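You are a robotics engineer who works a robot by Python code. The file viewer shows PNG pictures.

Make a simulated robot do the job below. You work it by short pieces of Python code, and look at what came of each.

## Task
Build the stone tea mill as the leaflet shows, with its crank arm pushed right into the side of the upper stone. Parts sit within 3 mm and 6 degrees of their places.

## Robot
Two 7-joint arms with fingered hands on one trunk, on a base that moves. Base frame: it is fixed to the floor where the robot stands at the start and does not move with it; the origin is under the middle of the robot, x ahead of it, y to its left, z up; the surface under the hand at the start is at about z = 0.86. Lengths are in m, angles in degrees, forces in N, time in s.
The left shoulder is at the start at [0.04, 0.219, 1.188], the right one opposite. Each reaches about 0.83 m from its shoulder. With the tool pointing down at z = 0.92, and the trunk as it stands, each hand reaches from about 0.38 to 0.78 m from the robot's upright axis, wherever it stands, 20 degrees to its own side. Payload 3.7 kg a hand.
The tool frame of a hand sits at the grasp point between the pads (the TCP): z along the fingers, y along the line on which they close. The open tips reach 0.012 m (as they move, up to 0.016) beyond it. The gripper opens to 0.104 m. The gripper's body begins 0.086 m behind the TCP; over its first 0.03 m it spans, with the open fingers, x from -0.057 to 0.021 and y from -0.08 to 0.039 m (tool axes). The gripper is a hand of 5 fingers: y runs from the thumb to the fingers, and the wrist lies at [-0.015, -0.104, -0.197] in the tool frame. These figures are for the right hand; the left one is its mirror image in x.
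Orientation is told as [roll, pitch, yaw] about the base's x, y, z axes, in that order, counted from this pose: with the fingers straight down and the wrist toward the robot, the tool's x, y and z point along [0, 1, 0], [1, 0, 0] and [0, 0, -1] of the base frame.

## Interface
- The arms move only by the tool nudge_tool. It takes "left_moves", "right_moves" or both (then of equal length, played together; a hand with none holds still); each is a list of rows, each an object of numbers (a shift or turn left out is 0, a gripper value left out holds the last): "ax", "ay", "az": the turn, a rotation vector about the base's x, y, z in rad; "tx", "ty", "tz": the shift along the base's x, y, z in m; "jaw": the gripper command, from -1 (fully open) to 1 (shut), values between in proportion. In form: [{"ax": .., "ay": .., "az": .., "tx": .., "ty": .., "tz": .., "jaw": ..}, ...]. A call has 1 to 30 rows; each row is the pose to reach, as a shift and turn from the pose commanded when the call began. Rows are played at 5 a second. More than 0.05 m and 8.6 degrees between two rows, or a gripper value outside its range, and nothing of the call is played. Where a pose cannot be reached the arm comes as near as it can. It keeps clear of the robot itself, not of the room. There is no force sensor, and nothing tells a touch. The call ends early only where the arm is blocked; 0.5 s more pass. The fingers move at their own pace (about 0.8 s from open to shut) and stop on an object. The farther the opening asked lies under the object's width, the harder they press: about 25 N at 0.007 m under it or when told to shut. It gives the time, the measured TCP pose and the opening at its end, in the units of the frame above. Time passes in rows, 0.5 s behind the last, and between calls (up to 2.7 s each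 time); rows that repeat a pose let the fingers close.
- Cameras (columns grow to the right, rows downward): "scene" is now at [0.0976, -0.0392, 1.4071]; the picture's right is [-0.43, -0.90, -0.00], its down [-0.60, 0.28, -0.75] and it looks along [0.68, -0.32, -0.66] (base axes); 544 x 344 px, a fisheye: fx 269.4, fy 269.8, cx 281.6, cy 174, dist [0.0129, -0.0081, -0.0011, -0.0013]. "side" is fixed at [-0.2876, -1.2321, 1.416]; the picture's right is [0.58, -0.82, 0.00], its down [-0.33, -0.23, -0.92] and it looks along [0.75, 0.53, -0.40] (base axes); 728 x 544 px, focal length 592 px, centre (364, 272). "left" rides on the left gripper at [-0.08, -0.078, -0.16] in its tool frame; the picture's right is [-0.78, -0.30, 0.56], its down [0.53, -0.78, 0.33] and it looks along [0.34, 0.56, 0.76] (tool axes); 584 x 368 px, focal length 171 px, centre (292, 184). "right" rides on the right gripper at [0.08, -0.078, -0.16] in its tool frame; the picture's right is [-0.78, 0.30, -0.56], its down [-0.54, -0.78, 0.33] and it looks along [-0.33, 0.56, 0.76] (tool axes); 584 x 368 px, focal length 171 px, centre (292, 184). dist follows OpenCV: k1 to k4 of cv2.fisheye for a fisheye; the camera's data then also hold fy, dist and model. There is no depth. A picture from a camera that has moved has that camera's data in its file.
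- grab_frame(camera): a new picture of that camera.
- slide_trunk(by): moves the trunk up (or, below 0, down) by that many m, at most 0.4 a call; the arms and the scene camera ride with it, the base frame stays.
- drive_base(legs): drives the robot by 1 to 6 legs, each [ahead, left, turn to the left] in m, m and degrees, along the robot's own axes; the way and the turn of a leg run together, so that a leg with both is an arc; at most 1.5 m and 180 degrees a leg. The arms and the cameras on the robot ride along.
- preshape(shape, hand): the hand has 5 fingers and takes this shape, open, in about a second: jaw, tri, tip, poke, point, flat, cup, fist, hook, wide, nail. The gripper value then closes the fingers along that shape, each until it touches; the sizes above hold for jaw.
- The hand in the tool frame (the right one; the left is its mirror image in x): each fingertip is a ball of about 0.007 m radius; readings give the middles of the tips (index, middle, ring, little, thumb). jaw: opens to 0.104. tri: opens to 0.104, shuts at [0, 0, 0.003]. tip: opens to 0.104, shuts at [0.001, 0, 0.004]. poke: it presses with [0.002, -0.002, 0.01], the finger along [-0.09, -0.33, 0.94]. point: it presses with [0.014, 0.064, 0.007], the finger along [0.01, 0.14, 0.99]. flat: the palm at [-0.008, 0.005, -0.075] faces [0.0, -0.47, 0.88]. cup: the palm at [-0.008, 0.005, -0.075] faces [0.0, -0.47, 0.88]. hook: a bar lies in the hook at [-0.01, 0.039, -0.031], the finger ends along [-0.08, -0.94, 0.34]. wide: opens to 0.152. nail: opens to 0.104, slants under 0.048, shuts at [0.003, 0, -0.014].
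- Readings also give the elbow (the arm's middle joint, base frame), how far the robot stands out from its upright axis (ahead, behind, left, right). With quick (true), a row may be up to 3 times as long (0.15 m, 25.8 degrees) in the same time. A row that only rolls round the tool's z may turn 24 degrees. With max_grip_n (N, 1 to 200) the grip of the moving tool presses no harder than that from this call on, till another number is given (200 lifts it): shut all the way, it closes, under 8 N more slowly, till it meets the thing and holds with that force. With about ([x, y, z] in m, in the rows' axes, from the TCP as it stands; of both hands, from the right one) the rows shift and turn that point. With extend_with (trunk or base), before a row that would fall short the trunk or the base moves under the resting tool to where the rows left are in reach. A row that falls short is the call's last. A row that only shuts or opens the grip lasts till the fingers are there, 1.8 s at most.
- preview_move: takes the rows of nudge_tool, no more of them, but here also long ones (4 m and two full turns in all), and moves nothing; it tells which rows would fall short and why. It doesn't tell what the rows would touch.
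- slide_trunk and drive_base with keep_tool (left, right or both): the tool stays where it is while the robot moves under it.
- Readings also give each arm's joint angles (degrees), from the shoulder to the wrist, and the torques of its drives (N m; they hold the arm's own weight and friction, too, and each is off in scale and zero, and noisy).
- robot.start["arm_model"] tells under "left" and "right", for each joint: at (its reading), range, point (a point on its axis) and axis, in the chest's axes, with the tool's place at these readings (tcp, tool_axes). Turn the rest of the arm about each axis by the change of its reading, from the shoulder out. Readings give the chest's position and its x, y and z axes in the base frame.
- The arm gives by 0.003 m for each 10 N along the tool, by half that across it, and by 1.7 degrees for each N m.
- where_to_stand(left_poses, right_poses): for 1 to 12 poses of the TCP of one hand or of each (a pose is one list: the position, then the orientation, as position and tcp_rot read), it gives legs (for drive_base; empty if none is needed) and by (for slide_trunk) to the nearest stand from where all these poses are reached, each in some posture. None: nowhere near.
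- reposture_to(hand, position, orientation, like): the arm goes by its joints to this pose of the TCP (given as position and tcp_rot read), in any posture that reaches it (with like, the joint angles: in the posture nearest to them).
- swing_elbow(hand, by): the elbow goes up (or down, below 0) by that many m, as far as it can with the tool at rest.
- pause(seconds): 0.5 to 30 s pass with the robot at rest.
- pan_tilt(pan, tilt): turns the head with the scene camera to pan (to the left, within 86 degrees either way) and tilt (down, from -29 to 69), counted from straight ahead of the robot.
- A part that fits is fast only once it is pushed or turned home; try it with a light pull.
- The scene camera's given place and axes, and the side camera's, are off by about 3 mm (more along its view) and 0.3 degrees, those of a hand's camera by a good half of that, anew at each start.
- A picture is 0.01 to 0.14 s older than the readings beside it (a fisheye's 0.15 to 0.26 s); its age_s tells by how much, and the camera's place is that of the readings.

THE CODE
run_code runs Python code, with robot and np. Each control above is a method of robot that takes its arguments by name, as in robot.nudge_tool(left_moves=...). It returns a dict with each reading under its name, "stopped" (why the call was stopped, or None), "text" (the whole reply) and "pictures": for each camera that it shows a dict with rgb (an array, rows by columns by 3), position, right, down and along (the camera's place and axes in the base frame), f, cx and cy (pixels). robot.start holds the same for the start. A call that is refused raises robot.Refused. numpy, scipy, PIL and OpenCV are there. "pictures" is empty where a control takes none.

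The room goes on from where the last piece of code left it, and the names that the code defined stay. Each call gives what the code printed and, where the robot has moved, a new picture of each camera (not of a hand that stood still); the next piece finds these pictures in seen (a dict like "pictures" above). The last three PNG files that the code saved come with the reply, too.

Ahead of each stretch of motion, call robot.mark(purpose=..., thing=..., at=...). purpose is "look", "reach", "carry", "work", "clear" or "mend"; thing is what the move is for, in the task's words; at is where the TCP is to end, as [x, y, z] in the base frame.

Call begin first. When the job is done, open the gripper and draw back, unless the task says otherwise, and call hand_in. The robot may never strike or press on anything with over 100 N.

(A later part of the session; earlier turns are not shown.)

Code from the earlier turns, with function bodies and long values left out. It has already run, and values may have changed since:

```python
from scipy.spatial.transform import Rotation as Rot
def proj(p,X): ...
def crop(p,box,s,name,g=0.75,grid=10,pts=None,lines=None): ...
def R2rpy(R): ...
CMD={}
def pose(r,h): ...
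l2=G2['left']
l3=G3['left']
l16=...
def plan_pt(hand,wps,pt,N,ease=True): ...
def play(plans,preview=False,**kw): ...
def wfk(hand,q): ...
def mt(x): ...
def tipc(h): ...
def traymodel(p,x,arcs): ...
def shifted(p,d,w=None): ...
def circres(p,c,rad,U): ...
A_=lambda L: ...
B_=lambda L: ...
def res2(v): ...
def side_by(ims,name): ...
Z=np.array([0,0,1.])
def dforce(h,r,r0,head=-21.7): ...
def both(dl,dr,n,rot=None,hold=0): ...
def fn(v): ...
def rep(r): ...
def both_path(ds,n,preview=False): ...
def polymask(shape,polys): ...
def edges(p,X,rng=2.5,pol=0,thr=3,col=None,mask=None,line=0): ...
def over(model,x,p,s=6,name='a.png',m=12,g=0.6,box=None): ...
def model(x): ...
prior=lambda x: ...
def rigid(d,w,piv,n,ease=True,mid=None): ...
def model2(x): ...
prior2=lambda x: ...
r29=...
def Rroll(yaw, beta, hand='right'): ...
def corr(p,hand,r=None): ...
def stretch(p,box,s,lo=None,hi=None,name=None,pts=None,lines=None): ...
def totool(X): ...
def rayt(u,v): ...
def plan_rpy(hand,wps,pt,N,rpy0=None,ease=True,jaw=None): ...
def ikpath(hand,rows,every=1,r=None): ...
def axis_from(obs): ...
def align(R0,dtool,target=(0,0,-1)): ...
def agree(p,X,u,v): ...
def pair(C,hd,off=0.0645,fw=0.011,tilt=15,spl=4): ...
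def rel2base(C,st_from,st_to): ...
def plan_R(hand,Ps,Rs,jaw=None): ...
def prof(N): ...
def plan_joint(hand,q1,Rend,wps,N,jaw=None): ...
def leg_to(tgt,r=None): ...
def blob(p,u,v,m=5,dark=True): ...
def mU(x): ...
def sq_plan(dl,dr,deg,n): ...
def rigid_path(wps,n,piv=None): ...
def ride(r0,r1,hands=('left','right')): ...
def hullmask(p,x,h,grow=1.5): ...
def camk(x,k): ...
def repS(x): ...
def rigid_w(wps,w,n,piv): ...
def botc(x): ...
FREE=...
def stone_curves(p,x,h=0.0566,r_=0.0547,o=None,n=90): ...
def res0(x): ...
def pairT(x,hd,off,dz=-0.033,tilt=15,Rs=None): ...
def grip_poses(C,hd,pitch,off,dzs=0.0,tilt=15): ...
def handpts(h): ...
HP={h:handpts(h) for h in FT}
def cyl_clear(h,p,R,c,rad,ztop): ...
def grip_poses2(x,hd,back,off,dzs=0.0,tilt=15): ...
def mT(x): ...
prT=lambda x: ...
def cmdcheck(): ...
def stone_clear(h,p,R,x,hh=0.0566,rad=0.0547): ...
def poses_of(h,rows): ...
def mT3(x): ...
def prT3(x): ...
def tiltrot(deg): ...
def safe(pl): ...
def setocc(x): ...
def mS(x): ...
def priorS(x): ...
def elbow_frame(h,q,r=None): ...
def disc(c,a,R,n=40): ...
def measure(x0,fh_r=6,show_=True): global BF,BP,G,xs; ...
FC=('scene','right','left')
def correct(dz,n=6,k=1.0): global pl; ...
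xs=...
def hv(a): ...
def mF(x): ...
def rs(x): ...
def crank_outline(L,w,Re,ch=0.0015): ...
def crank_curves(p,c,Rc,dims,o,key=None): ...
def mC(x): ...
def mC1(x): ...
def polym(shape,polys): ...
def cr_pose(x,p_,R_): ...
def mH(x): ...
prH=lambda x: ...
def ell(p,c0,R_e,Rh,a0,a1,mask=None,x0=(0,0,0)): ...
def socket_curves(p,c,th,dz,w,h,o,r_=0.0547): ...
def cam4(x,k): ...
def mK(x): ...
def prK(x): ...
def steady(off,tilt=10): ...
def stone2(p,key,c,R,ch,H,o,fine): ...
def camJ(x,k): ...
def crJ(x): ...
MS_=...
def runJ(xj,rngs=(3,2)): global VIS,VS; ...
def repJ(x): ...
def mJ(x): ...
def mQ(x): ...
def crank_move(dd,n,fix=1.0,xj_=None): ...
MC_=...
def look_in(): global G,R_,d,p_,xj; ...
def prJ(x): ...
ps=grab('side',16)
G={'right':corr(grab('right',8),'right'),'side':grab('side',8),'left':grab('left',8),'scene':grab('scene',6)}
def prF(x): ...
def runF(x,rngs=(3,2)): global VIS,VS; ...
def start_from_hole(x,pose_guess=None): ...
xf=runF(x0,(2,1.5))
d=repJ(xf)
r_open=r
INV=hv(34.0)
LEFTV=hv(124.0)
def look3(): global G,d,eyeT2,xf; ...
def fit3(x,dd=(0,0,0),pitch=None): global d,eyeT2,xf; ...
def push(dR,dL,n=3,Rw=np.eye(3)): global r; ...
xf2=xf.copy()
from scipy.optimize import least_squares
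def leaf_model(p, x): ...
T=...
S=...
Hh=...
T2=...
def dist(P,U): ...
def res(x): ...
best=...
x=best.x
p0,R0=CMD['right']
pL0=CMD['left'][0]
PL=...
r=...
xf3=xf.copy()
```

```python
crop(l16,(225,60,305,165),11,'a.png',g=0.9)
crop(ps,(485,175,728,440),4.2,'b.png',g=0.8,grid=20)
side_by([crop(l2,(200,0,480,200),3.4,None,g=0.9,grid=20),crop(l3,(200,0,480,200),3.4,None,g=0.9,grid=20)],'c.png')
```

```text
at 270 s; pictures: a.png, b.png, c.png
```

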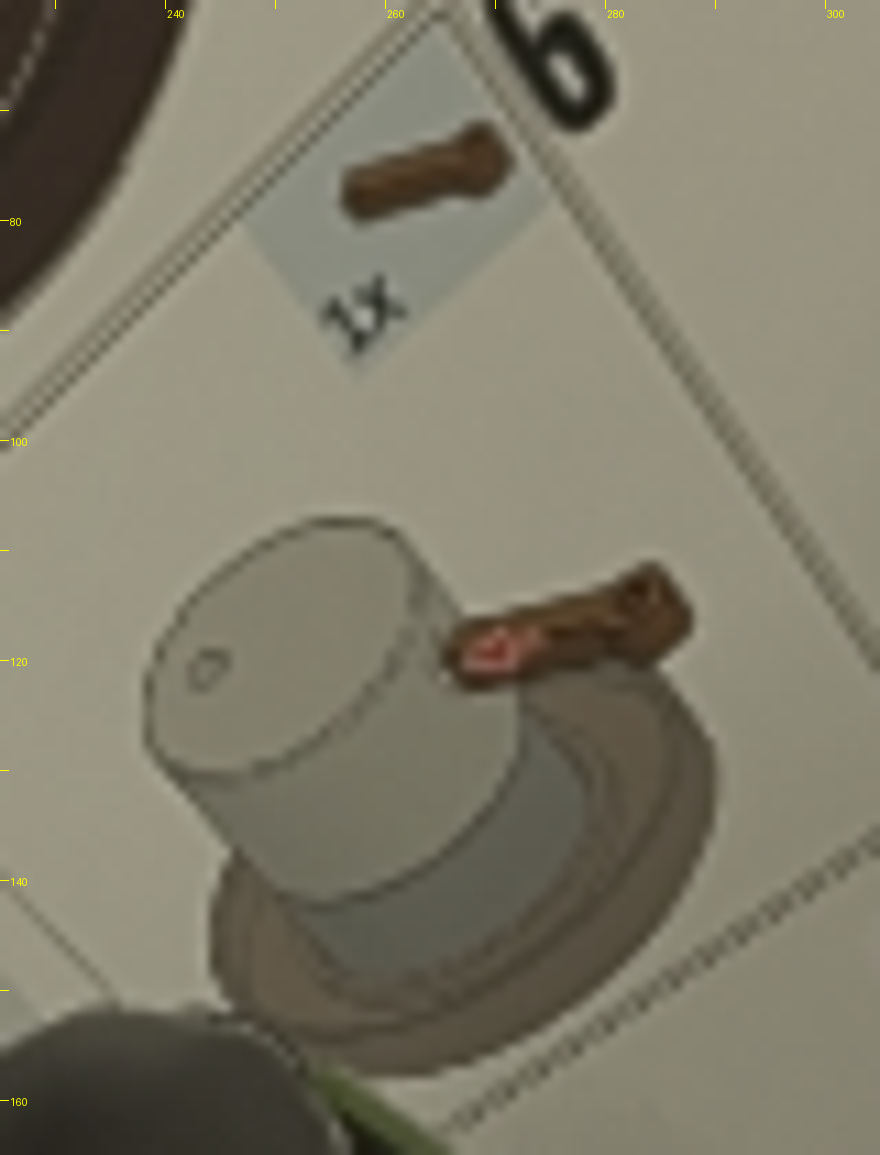

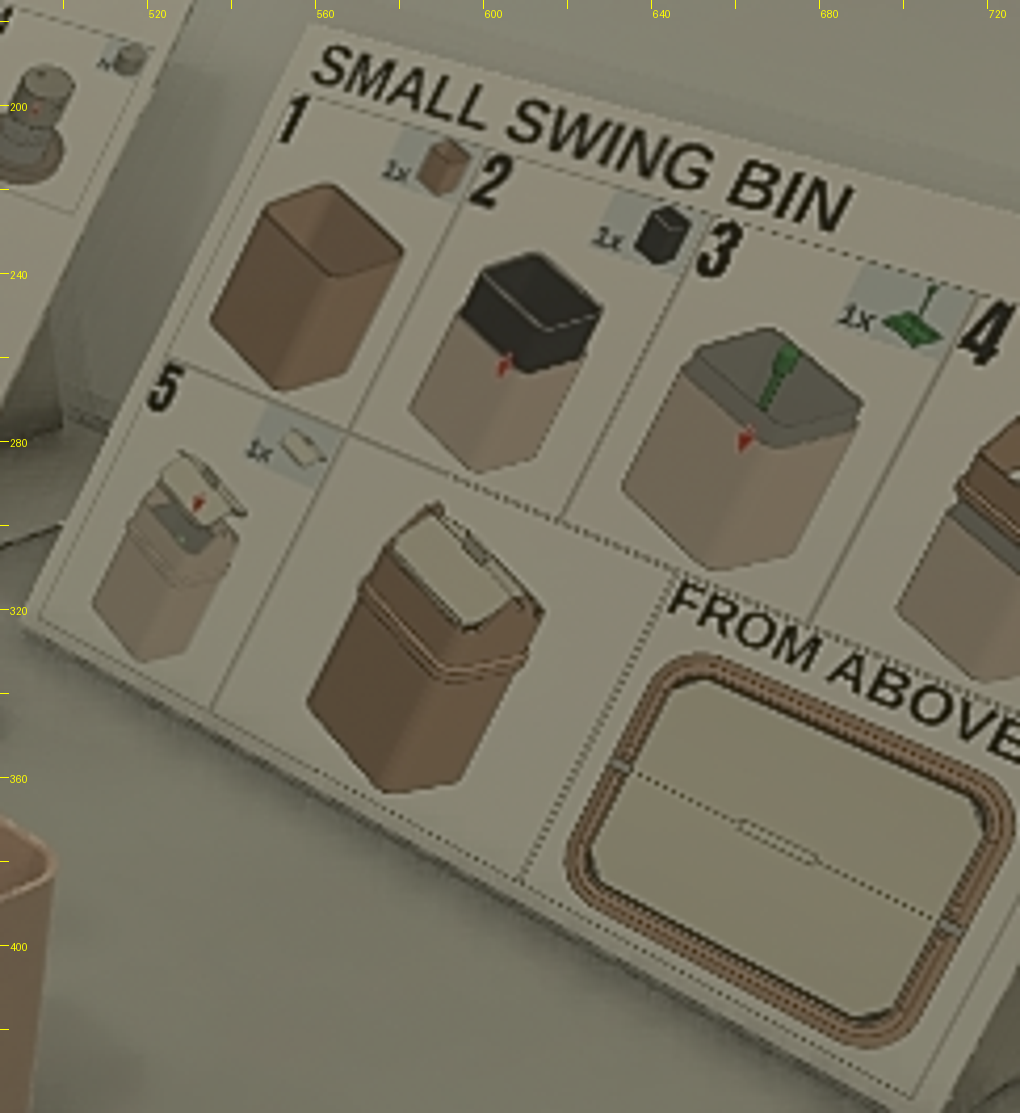

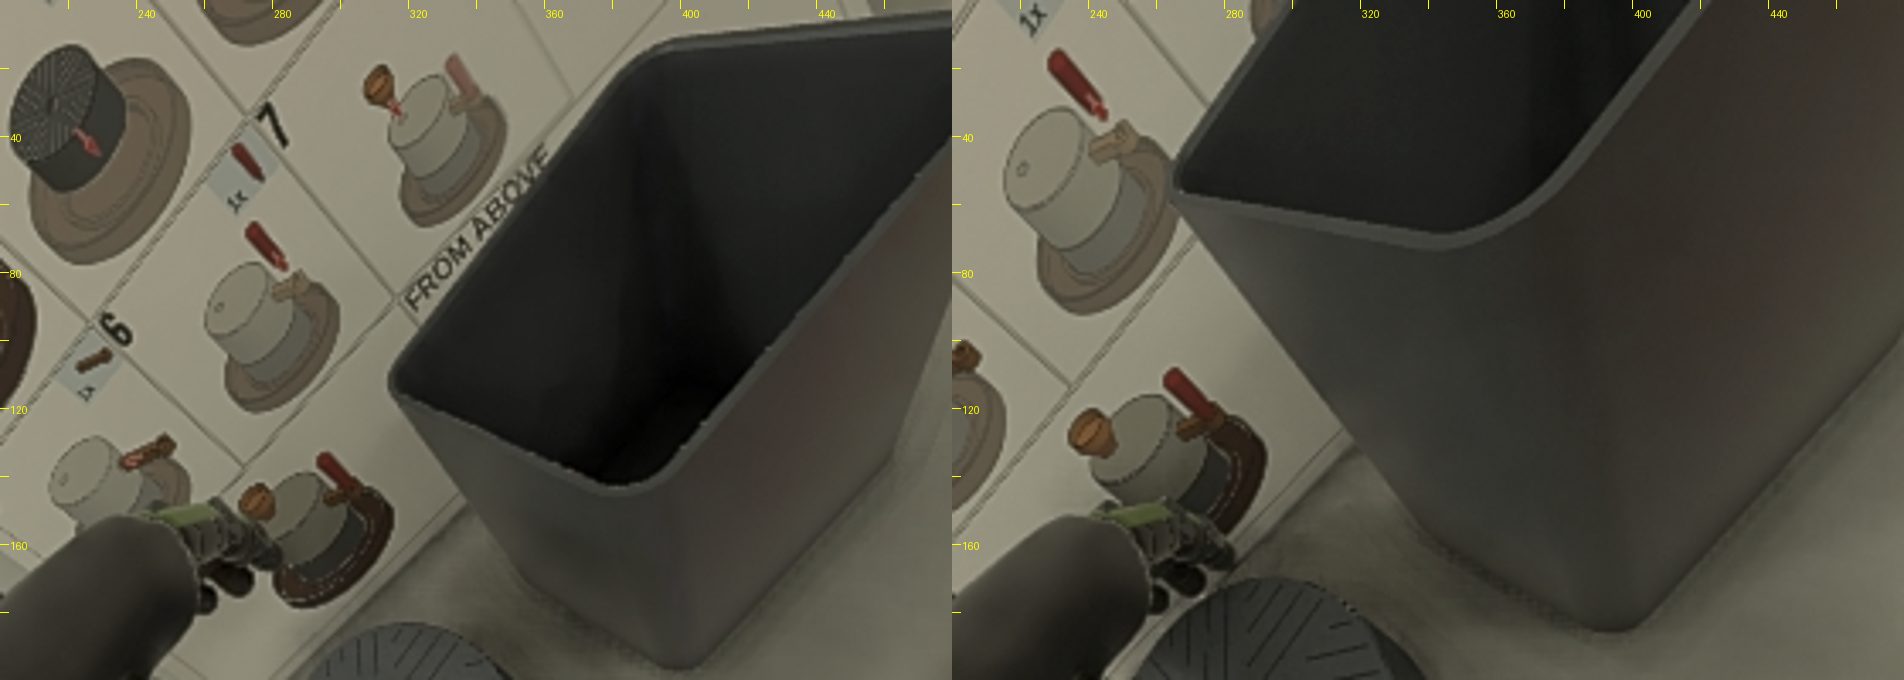

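```python
SCn=np.array([0.7165,-0.0407,0.9737])
def clr(p,R):
    X=HP['left'][:,:3]@R.T+p; dr=np.linalg.norm(X[:,:2]-SCn[:2],axis=1)-0.0546; dz=X[:,2]-SCn[2]
    c=(np.where((dr>0)&(dz>0),np.hypot(dr,dz),np.maximum(dr,dz))-HP['left'][:,3])
    for i,nm in enumerate(('index','middle','ring','little')): print(nm,(c[i*13:i*13+8]*1000).round(0),'z',X[i*13,2].round(3),X[i*13+7,2].round(3))
    print('thumb',(c[52:]*1000).round(0))
pL0,RL0=CMD['left']; clr(pL0,RL0)
print(); 
Rb=Rot.from_rotvec(np.radians(-14)*LEFTV).as_matrix()@RL0
tipm=np.array([0.0116,0.1041,-0.017]); t0=pL0+RL0@tipm
for dz,dx in ((-0.03,0.008),):
    clr(t0+Z*dz+INV*dx-Rb@tipm,Rb); print(R2rpy(Rb))
    pl=plan_pt('left',[(t0+Z*dz+INV*dx,Rb,1)],tipm,4); print(ikpath('left',pl[0],1))
```

```text
index [14. 16. 19. 27. 37. 48. 59. 71.] z 0.959 1.046
middle [ 5.  7. 10. 17. 28. 40. 53. 66.] z 0.948 1.043
ring [ 4.  6. 11. 20. 32. 43. 55. 68.] z 0.958 1.046
little [16. 22. 30. 39. 48. 58. 67. 77.] z 0.981 1.054
thumb [ 44.  54.  68.  84. 101. 119.]

index [19. 18. 17. 16. 16. 21. 30. 40.] z 0.93 1.02
middle [13. 12. 11. 10.  9. 14. 23. 35.] z 0.918 1.016
ring [ 9.  8.  8.  7.  7. 14. 25. 36.] z 0.928 1.018
little [14. 13. 12. 14. 19. 27. 36. 46.] z 0.952 1.027
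thumb [32. 31. 39. 52. 69. 86.]
[ 55.6693  25.7202 100.8569]
left max step 0.012 3.5
0 [ 0.741 -0.056  1.032] [ 67.  29. 106.] [ 77.  34. -66.  66. -75. 101. -87.] 0.0 el [0.641 0.25  1.15 ] cam [ 0.884 -0.045  1.163]
1 [ 0.738 -0.058  1.021] [ 63.  28. 104.] [ 77.  35. -67.  69. -77.  99. -85.] 0.0 el [0.64  0.253 1.149] cam [ 0.875 -0.051  1.16 ]
2 [ 0.735 -0.059  1.009] [ 59.  27. 102.] [ 77.  35. -68.  73. -80.  98. -84.] 0.0 el [0.64  0.255 1.148] cam [ 0.865 -0.058  1.155]
3 [ 0.733 -0.061  0.998] [ 56.  26. 101.] [ 77.  35. -69.  76. -83.  96. -82.] 0.0 el [0.639 0.256 1.146] cam [ 0.855 -0.065  1.15 ]
None
at 270 s; pictures: none, as the robot has not moved
```

```python
p0,R0=CMD['right']
plR=plan_pt('right',[(p0-0.008*INV,None,1),(p0+0.0068*INV,None,1.3)],np.zeros(3),8)
plL=plan_pt('left',[(t0-Z*0.03+INV*0.007,Rb,1.2),(t0-Z*0.03-INV*0.003,Rb,1)],tipm,8)
for q in plL[0]:
    Rr=Rot.from_rotvec([q['ax'],q['ay'],q['az']]).as_matrix()@RL0; print(round(cyl_clear('left',pL0+np.array([q['tx'],q['ty'],q['tz']]),Rr,SCn,0.0546,SCn[2])*1000,1),end=' ')
print([round(np.dot([q['tx'],q['ty'],0],INV)*1000,1) for q in plR[0]])
PL={'right':([dict(q,jaw=1.0) for q in plR[0]],plR[1]),'left':plL}
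robot.mark(purpose='work',thing='press the crank arm home again, left hand bracing the upper stone',at=[float(v) for v in plR[1][0]])
if safe(PL): r=play(PL,max_grip_n=22)
print(r['right_fingertips'],r['left_fingertips'])
print(dforce('right',r,r_open),dforce('left',r,r_open))
look3()
```

```text
right max step 0.005 0.0
left max step 0.016 4.8
5.3 7.2 7.1 5.9 4.9 1.5 -2.0 -4.0 [np.float64(-2.4), np.float64(-5.8), np.float64(-7.8), np.float64(-7.7), np.float64(-5.2), np.float64(-0.5), np.float64(4.1), np.float64(6.8)]
every row is in reach | mismatch 0.0014
right err [-3.3 -2.4  1.1] [ -9.65   3.75 -55.05]
left err [-1.6 -0.4 -0. ] [-42.44 -29.02 -21.6 ]
t 272.4 stopped None base [0.2177, -0.0017, -20.8] chest [0.2209, -0.0016, 1.2011]
right [0.6388, -0.0937, 0.959] [-9.9, -1.1, -55.1] gap 0.0168 q [89.4, -8.9, -98.1, 86.0, 64.6, -112.5, 122.6] el [0.4884, -0.2673, 1.1971] tq [14.23, 0.11, 6.64, -0.58, -1.43, 0.75, 0.36]
left [0.722, -0.0676, 0.9978] [-1.4, 57.8, 36.4] gap 0.0003 q [76.5, 36.1, -69.2, 79.3, -82.9, 95.8, -78.9] el [0.6379, 0.2592, 1.1441] tq [11.01, 0.66, 4.69, 0.78, 0.96, -0.11, -0.13]
[[0.0086, 0.0159, 0.0035], [-0.0092, 0.0143, 0.0051], [-0.0247, -0.0037, -0.0649], [-0.0375, -0.0047, -0.071], [0.0006, -0.0176, 0.0035]] [[-0.0106, 0.0959, -0.0255], [0.0095, 0.1074, -0.0201], [0.0325, 0.0987, -0.0249], [0.0549, 0.0755, -0.0358], [-0.0406, 0.057, -0.0465]]
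(array([-3.6, -5. ,  0. ]), array([-0.13, -0.39,  0.3 , -0.67, -0.08,  0.12,  0.6 ])) (array([ 1.4,  1.8, -1.4]), array([-0.11, -1.25,  0.2 , -0.19, -0.1 ,  0.05,  0.05]))
at 272 s; pictures: scene, left, side, a.png, b.png
```

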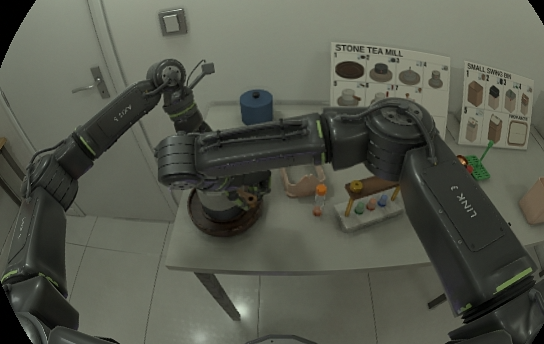

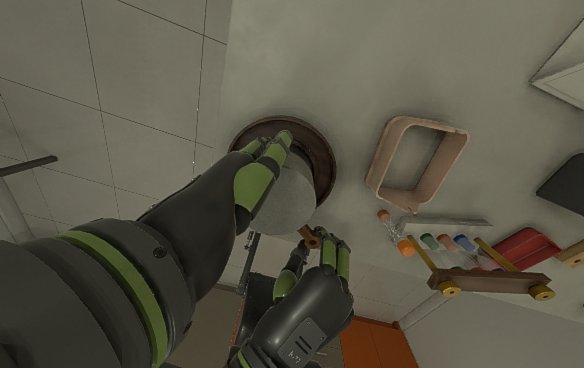

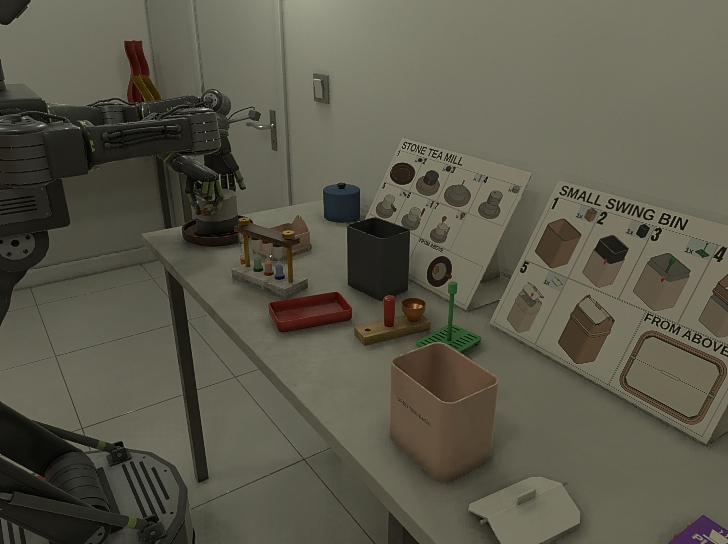

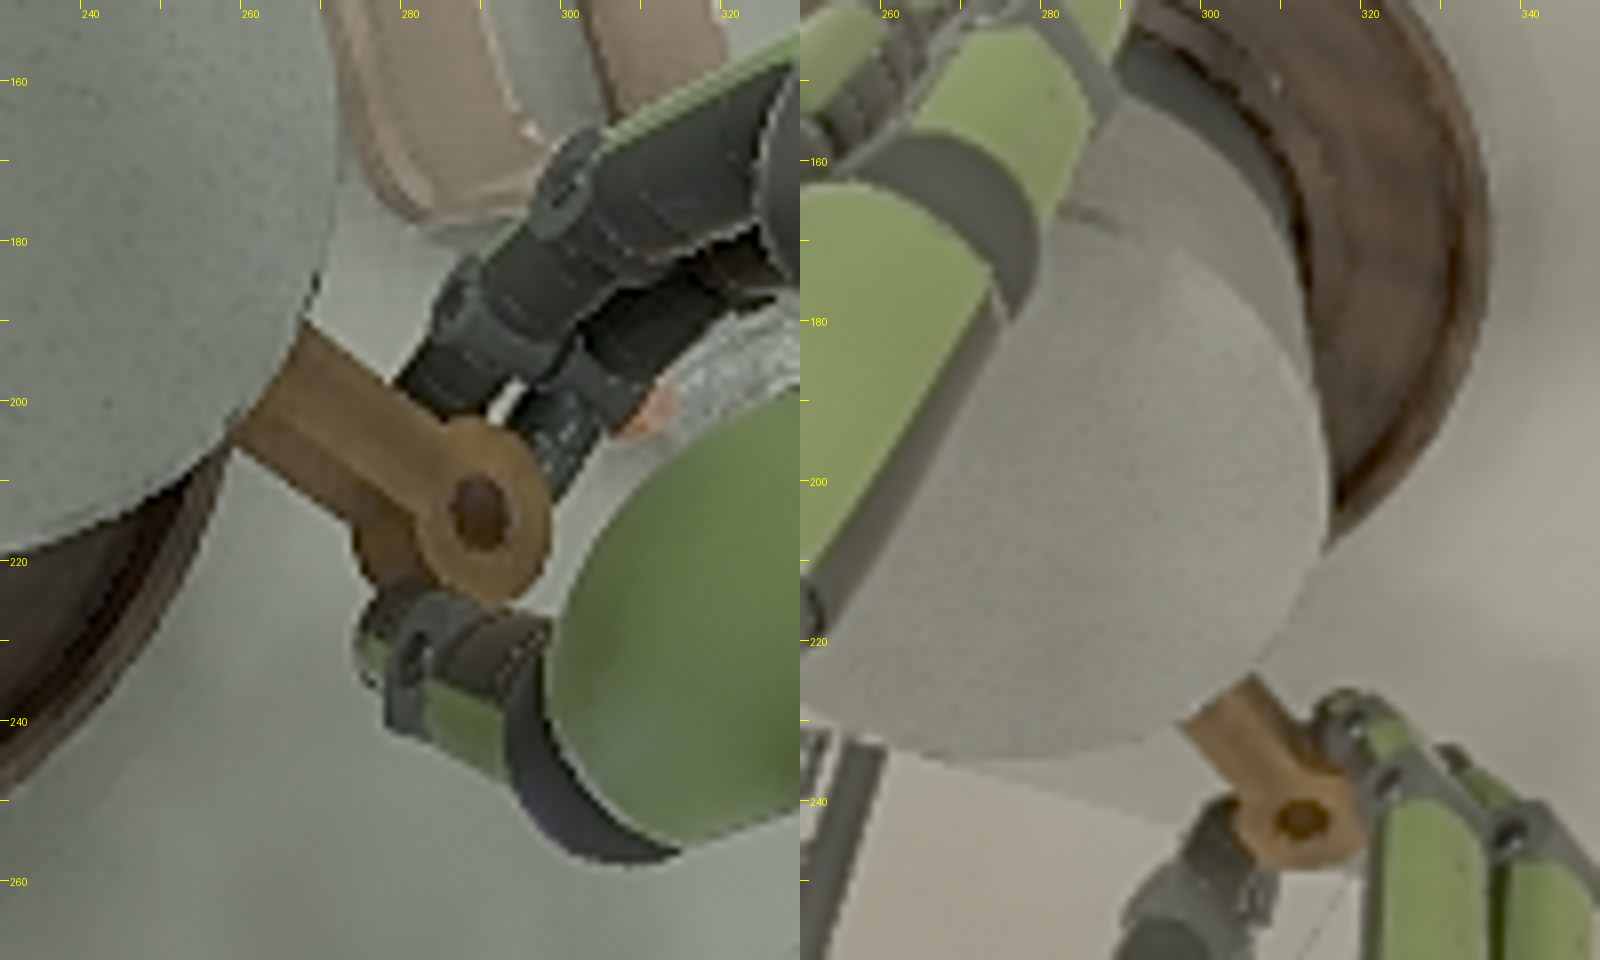

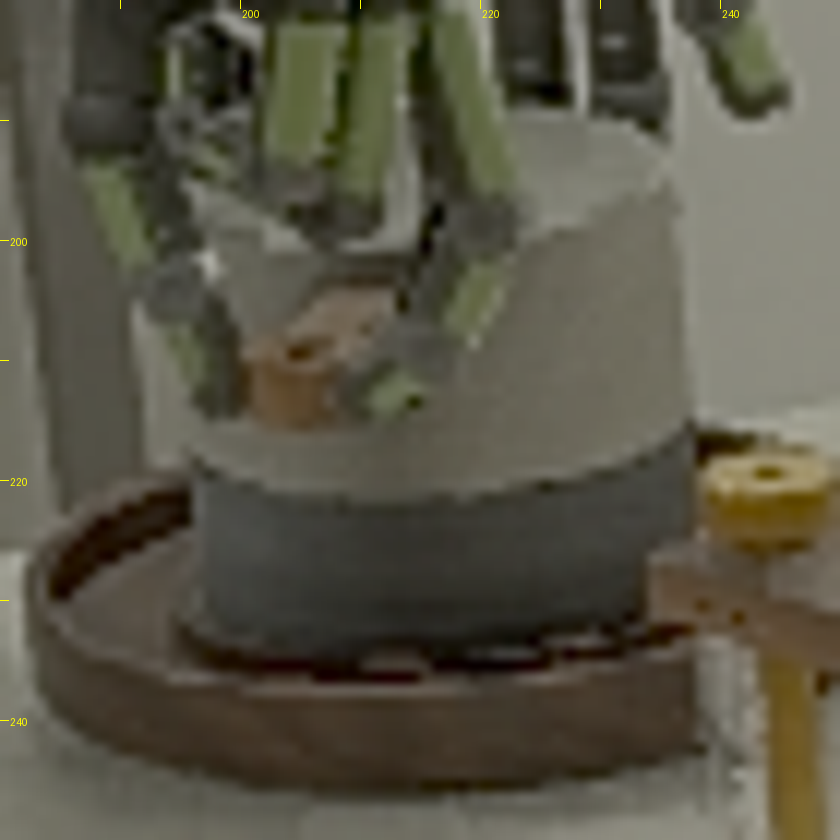

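```python
p0,R0=CMD['right']; pL0=CMD['left'][0]
PL={'right':plan_pt('right',[(p0+0.0085*INV-0.0008*Z,None,1)],np.zeros(3),4),'left':plan_pt('left',[(pL0-0.008*INV,None,1)],np.zeros(3),4)}
if safe(PL): r=play(PL)
print(r['right_fingertips'],r['left_fingertips'])
print(dforce('right',r,r_open),dforce('left',r,r_open))
look3()
MS_['left']=polym((368,584),[[(0,0),(293,0),(293,150),(283,175),(255,225),(0,368)]])
MS_['right']=polym((368,584),[[(0,0),(215,0),(215,95),(150,110),(125,140),(0,140)]])
def fit3(x,dd=(0,0,0),pitch=None,lm=None):
    global xf,d,eyeT2
    x0=start_from_hole(x); x0[8:11]+=np.array(dd)@np.c_[INV,LEFTV,Z].T
    if pitch is not None: x0[12]=pitch
    MC_['right']=hullmask(G['right'],np.r_[x0[:3]-np.r_[x0[16:18],0],0,0],0.0,2.5)|polym((368,584),[[(272,221),(283,221),(288,235),(272,235)]])
    MC_['left']=hullmask(G['left'],np.r_[x0[:3]-x0[22:25],0,0],0.0,2.5)|(0 if lm is None else polym((368,584),lm))
    MC_['side']=polym((544,728),[[(190,190),(230,190),(230,220),(207.5,220),(207.5,206),(190,206)]])
    xf=runF(x0,(2.5,1.5)); d=repJ(xf)
    print('eye',xf[8:11].round(4),'r',np.linalg.norm((xf[8:11]-xf[:3])[:2]).round(4),'dz',(xf[10]-xf[2]).round(4))
    cm=camJ(xf,0); p_,R_=pose(r,'right'); eyeT2=(xf[8:11]-cm['position']+G['right']['position']-p_)@R_; print('eye in tool',eyeT2.round(4))
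    side_by([over(mJ,xf,G['right'],5,None,m=6), over(mJ,xf,G['left'],7,None,m=6)],'c.png')
xf4=xf.copy(); xf4[22:28]=0; fit3(xf4,(0.002,0.0,0),0.5)
```

```text
right max step 0.002 0.0
left max step 0.002 0.0
every row is in reach | mismatch 0.0021
right err [-6.1 -5.4  0.4] [-10.11   3.78 -55.26]
left err [ 2.  1. -0.] [-41.88 -29.65 -22.27]
t 273.8 stopped None base [0.2176, -0.0017, -20.8] chest [0.2188, -0.0008, 1.2013]
right [0.6431, -0.092, 0.9575] [-10.3, -1.3, -55.3] gap 0.0152 q [89.2, -9.8, -98.3, 83.7, 64.4, -112.2, 121.4] el [0.4932, -0.2631, 1.1952] tq [15.15, -1.64, 8.03, -1.33, -2.76, 3.03, 0.67]
left [0.719, -0.0707, 0.9978] [-1.6, 56.8, 36.0] gap 0.0003 q [76.5, 36.0, -69.4, 80.4, -83.6, 95.7, -78.0] el [0.6318, 0.2566, 1.1507] tq [10.24, -3.43, 4.26, 2.32, 3.11, -0.23, -0.03]
[[0.0089, 0.0127, 0.0033], [-0.0094, 0.0155, 0.0044], [-0.0247, -0.0037, -0.0649], [-0.0375, -0.0047, -0.071], [-0.0031, -0.018, 0.003]] [[-0.0106, 0.0959, -0.0255], [0.0104, 0.1091, -0.0226], [0.0333, 0.1017, -0.0275], [0.0554, 0.0771, -0.0369], [-0.0406, 0.057, -0.0465]]
(array([-10.5, -11.8,   1.8]), array([ 0.03, -0.39,  0.8 , -1.36, -0.16,  0.32,  1.49])) (array([ 6.5,  7.8, -1.5]), array([ 0.59, -1.93, -0.16, -0.62, -0.07,  0.06,  0.11]))
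dlt [ 0.0021 -0.0009]
stone [ 0.7194 -0.0399  0.9751  0.0542  0.002   0.0573  0.0276 34.89  ] w,t [0.0133 0.0133] 
tip-socket (in,left,up) mm [32.8 -0.1 -0.5] yaw err 0.0 pitch(down+) 0.1 roll 0.1 
cam [ 0.0001  0.0004 -0.0003 -0.0018 -0.002   0.0003 -0.0011 -0.002   0.0003 -0.0002  0.0005 -0.0007  0.0016  0.0002  0.0004 -0.0001  0.0035 -0.0023
  0.      0.      0.      0.      0.      0.    ]
eye [ 0.642  -0.094   0.9567] r 0.0945 dz -0.0184
eye in tool [-0.0001  0.0026  0.001 ]
at 274 s; pictures: scene, right, left, side, a.png, b.png, c.png
```

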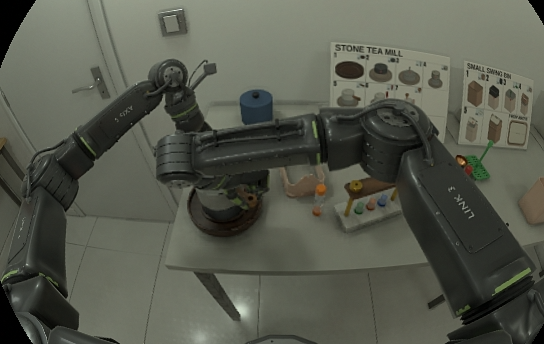

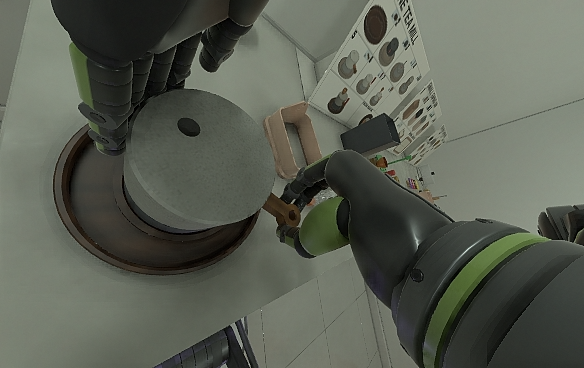

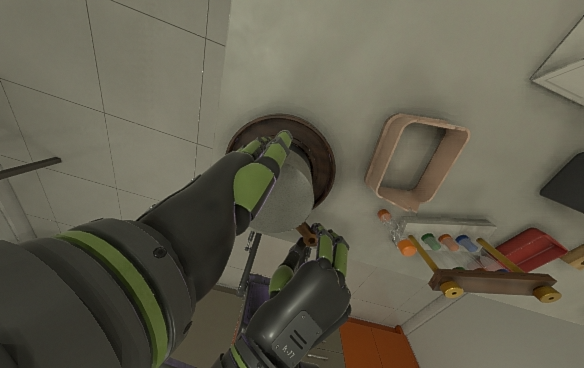

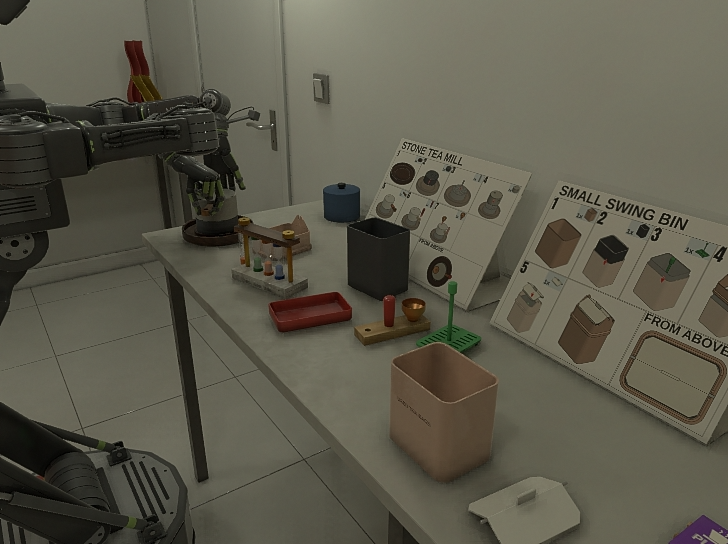

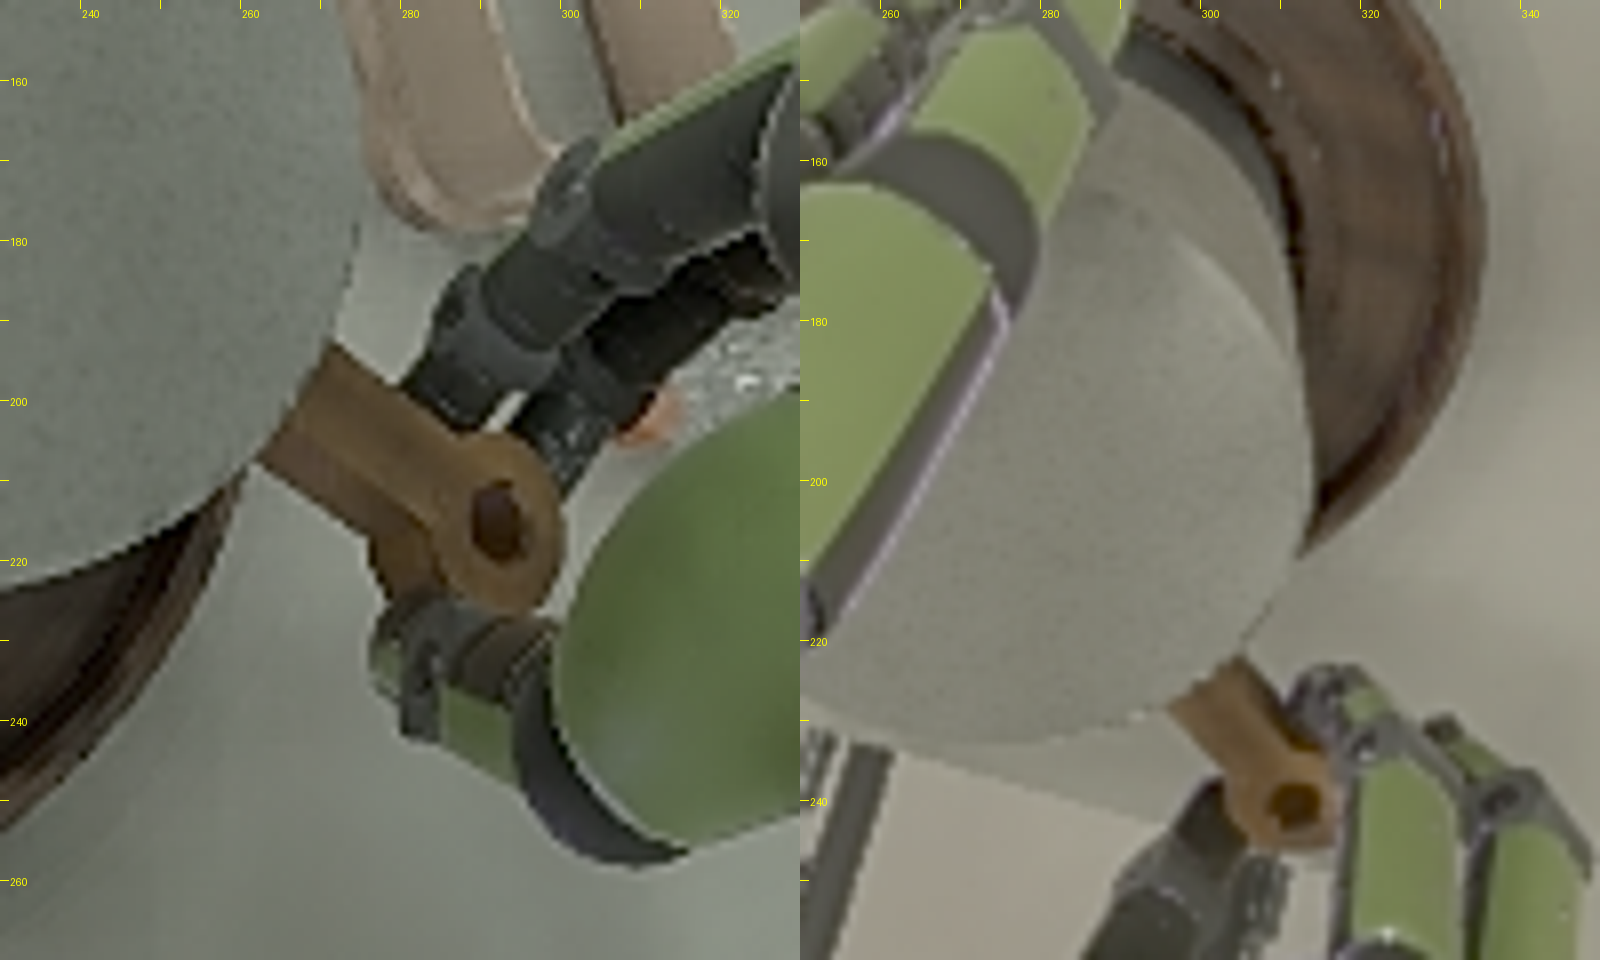

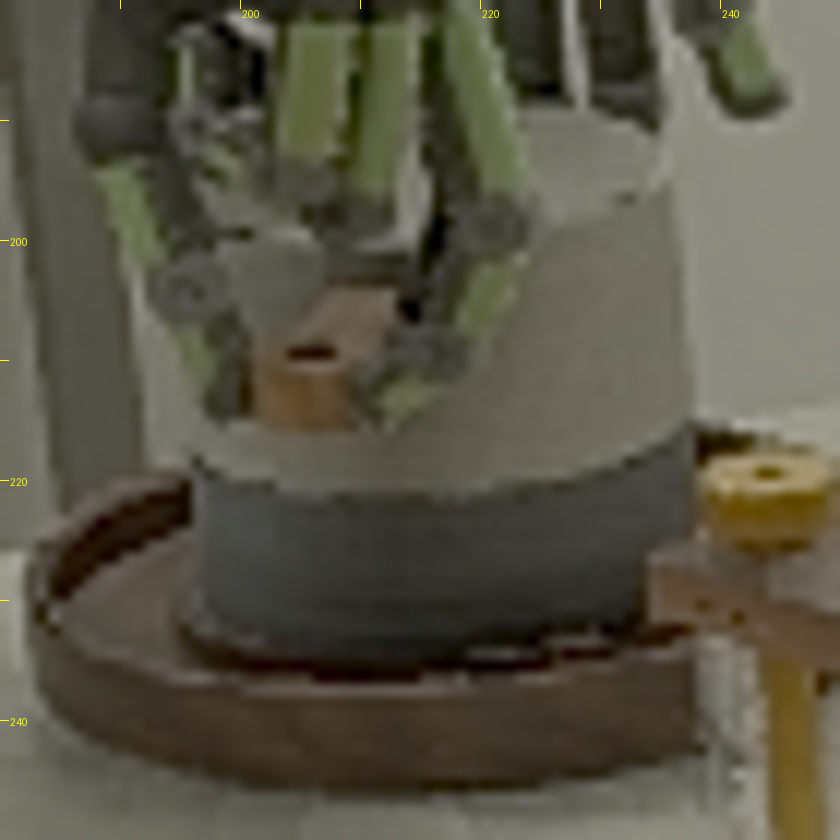

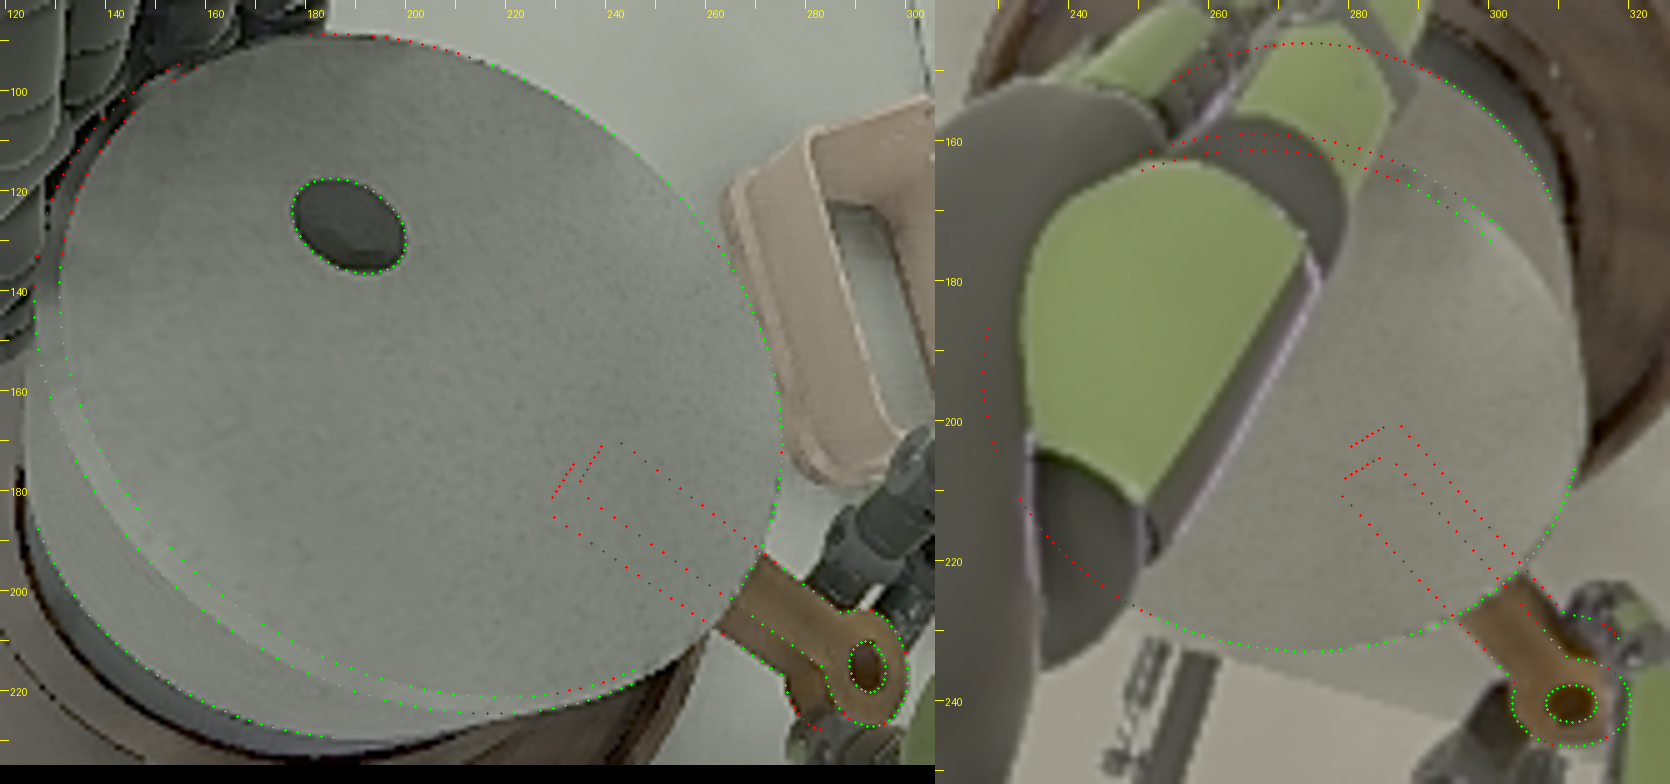

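```python
p0,R0=CMD['right']; pL0=CMD['left'][0]
e1=-0.0095*INV
def row(d,**k): return dict(tx=float(d[0]),ty=float(d[1]),tz=float(d[2]),**k)
rowsR=[row(e1*f,jaw=1.0) for f in (0.35,0.7,1.0)]+[row(e1,jaw=0.35),row(e1-0.002*INV,jaw=0.35),row(e1-0.003*INV+0.008*Z,jaw=0.35),row(e1-0.003*INV+0.025*Z,jaw=0.35)]
rowsL=[row(INV*f+Z*z) for f,z in ((0.003,0),(0.007,0),(0.012,0),(0.012,0),(0.018,0.002),(0.026,0.007),(0.034,0.014))]
PL={'right':(rowsR,(p0+e1-0.003*INV+0.025*Z,R0)),'left':(rowsL,(pL0+INV*0.034+Z*0.014,CMD['left'][1]))}
robot.mark(purpose='clear',thing='let go of the crank arm',at=[float(v) for v in PL['right'][1][0]])
if safe(PL): r=play(PL)
look3()
```

```text
every row is in reach | mismatch 0.0016
right err [-1.8 -1.5  0.6] [ -9.38   3.6  -55.06]
left err [-1.3  0.5 -0.5] [-42.53 -29.1  -21.4 ]
t 276.4 stopped None base [0.2177, -0.0017, -20.8] chest [0.222, -0.0004, 1.1968]
right [0.637, -0.095, 0.9827] [-9.6, -1.1, -55.1] gap 0.0344 q [93.1, -7.8, -96.2, 88.1, 67.9, -113.8, 122.6] el [0.4896, -0.2697, 1.2125] tq [13.52, 1.91, 5.56, -0.56, -0.57, -0.5, 0.1]
left [0.7439, -0.0522, 1.0113] [-1.6, 57.9, 36.4] gap 0.0003 q [79.0, 36.2, -68.8, 74.4, -81.8, 98.6, -82.8] el [0.6382, 0.2558, 1.1525] tq [10.91, 2.36, 4.33, 0.87, 0.26, 0.02, -0.14]
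at 276 s; pictures: scene, right, left, side, a.png, b.png
```

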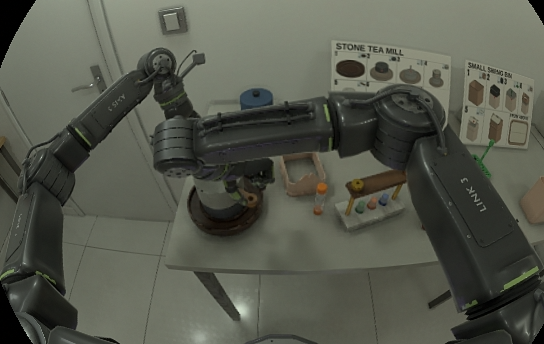

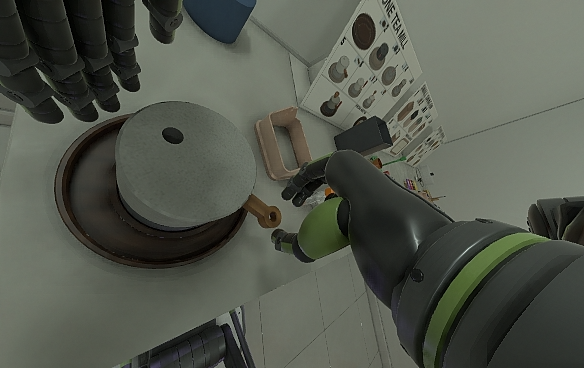

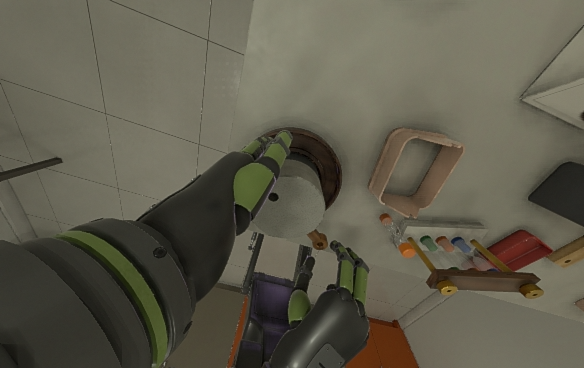

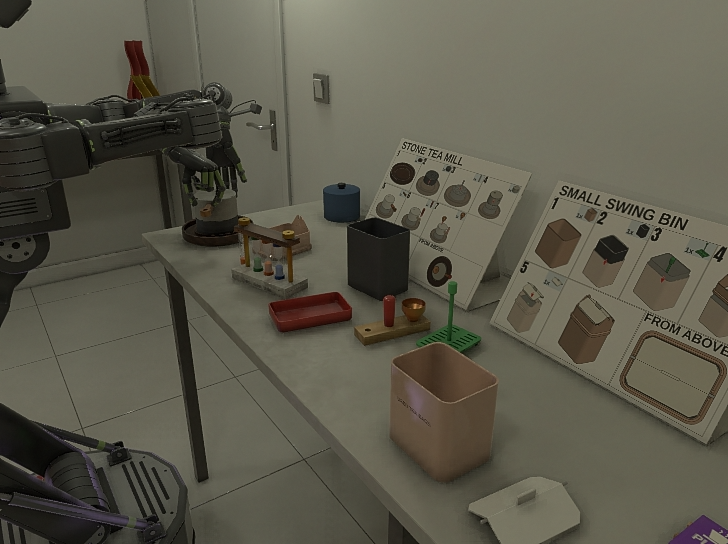

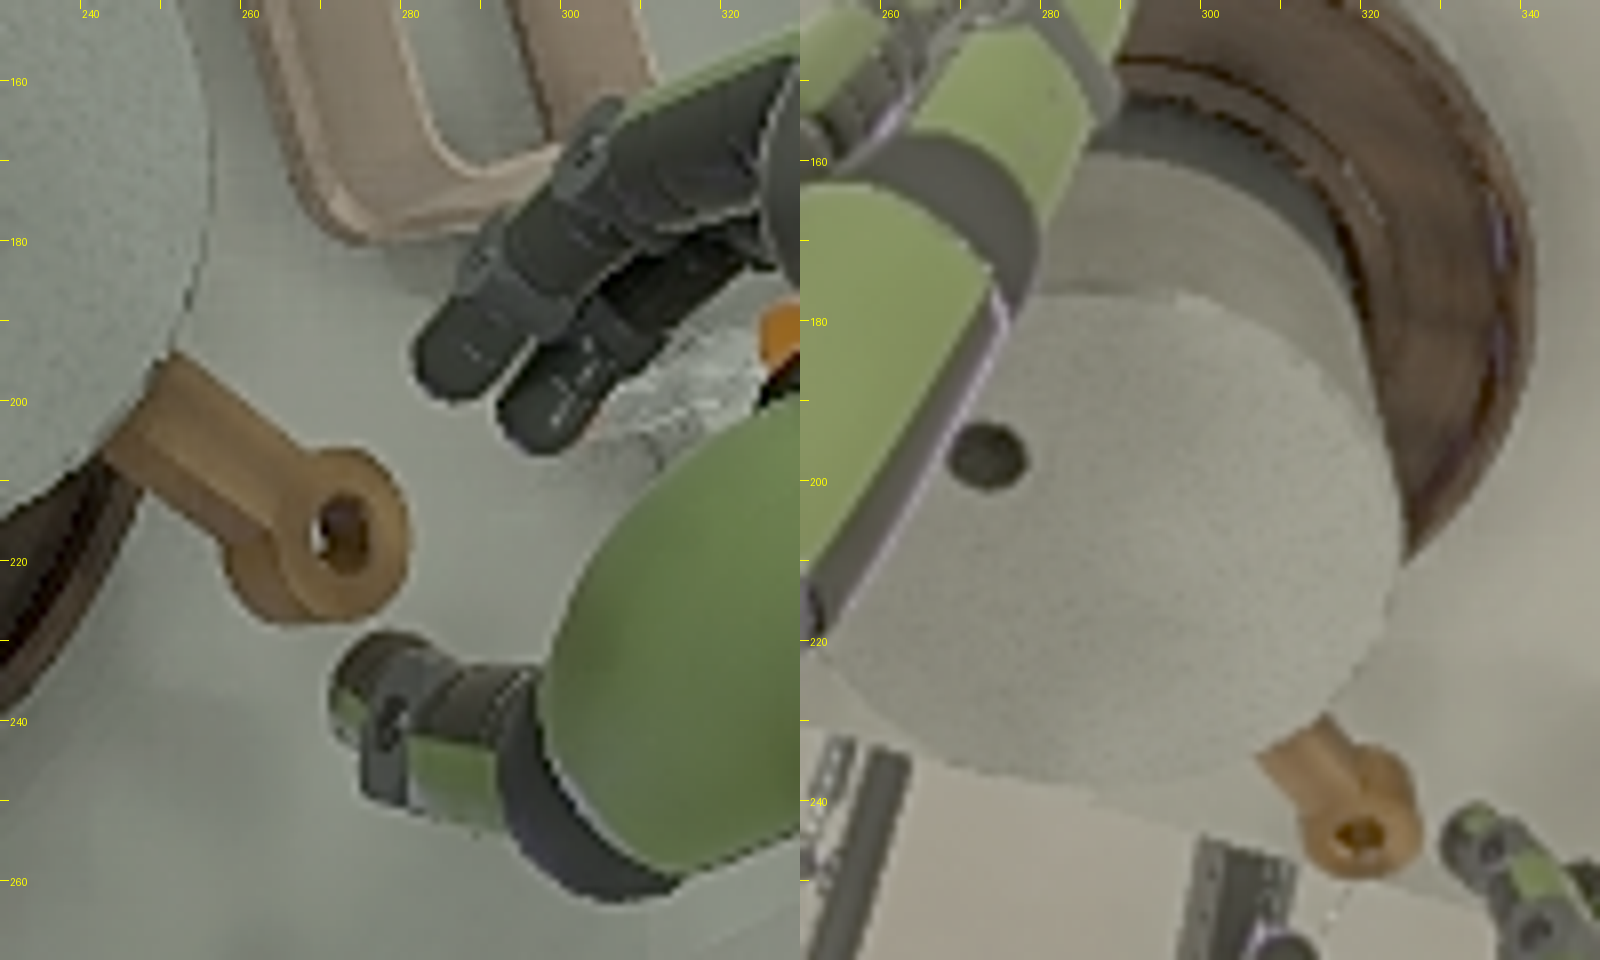

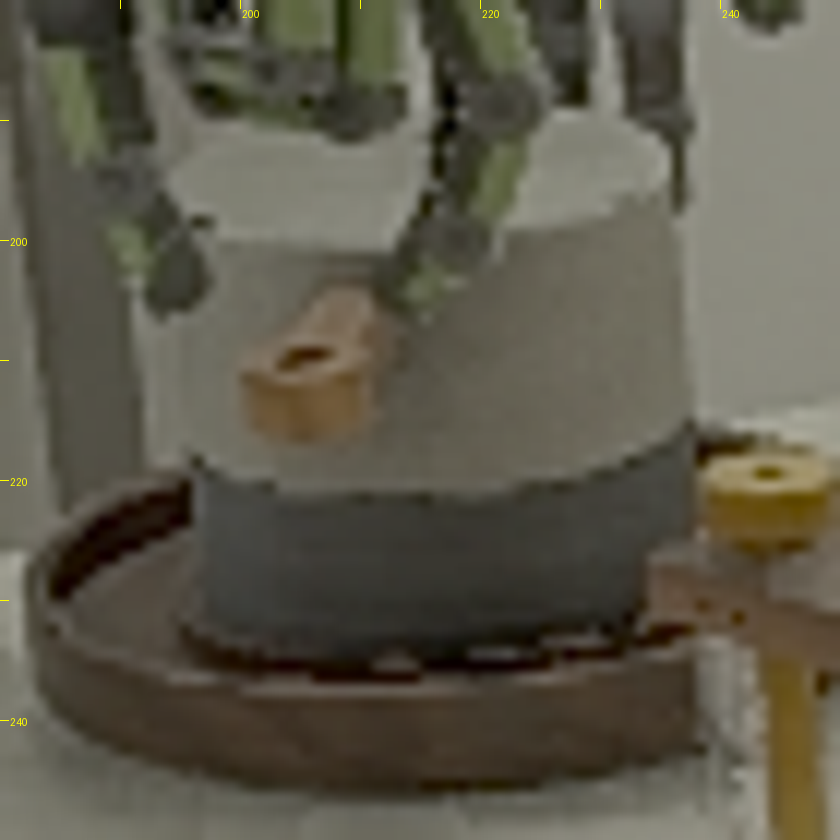

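```python
MS_['left']=polym((368,584),[[(0,0),(293,0),(293,150),(283,175),(255,225),(0,368)]])
MS_['right']=np.zeros((368,584),np.uint8)
MS_['side']=polym((544,728),[[(150,150),(260,150),(260,187),(226,187),(226,203),(212,208),(190,208),(150,208)]])
xf5=xf.copy(); xf5[22:28]=0; xf5[2]=0.974; xf5[10]=0.9545
def fit4(x,lm=None,rm=None,sm=None):
    global xf,d
    x0=start_from_hole(x)
    MC_['right']=hullmask(G['right'],np.r_[x0[:3]-np.r_[x0[16:18],0],0,0],0.0,2.5)|(0 if rm is None else polym((368,584),rm))
    MC_['left']=hullmask(G['left'],np.r_[x0[:3]-x0[22:25],0,0],0.0,2.5)|(0 if lm is None else polym((368,584),lm))
    MC_['side']=polym((544,728),sm or [[(190,190),(230,190),(230,206),(190,204)]])
    xf=runF(x0,(2.5,1.5)); d=repJ(xf)
    print('eye',xf[8:11].round(4),'r',np.linalg.norm((xf[8:11]-xf[:3])[:2]).round(4),'dz',(xf[10]-xf[2]).round(4))
    side_by([over(mJ,xf,G['right'],5,None,m=6), over(mJ,xf,G['left'],7,None,m=6)],'c.png')
fit4(xf5)
print(xs.round(4),FREE,FC)
crop(G['right'],(45,90,290,275),5,'a.png',g=0.55)
```

```text
dlt [-0.0024  0.0013]
stone [ 0.7175 -0.0394  0.9733  0.0546  0.002   0.0574  0.0278 34.4481] w,t [0.0133 0.0135] 
tip-socket (in,left,up) mm [31.4  0.   1.3] yaw err -1.0 pitch(down+) -2.2 roll -0.3 
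cam [ 0.0002  0.0002 -0.0002 -0.0038  0.002   0.0001 -0.0023 -0.0012  0.0004 -0.002   0.0034 -0.0008  0.0018  0.001  -0.0002 -0.005  -0.0005  0.0007
  0.      0.      0.      0.      0.      0.    ]
eye [ 0.6378 -0.0926  0.9538] r 0.0959 dz -0.0195
[ 0.7156 -0.039   0.975  -0.005   0.0079  0.7159 -0.0391  0.917   0.0566  0.0547  0.7167 -0.0398  0.0008  0.0001 -0.0025  0.0007  0.0032  0.0006
  0.0001 -0.0009  0.0005  0.0003  0.0004  0.0001 -0.0005  0.0007 -0.     -0.0012 -0.0005  0.0001  0.0223  0.0166  0.0546  0.0944  0.03  ] [0, 1, 2, 3, 4, 5, 6, 7, 10, 11, 12, 13, 14, 15, 16, 17, 18, 19, 20, 21, 22, 23, 24, 25, 26, 27, 28, 29, 30, 31] ('scene', 'right', 'left')
at 276 s; pictures: c.png, a.png
```

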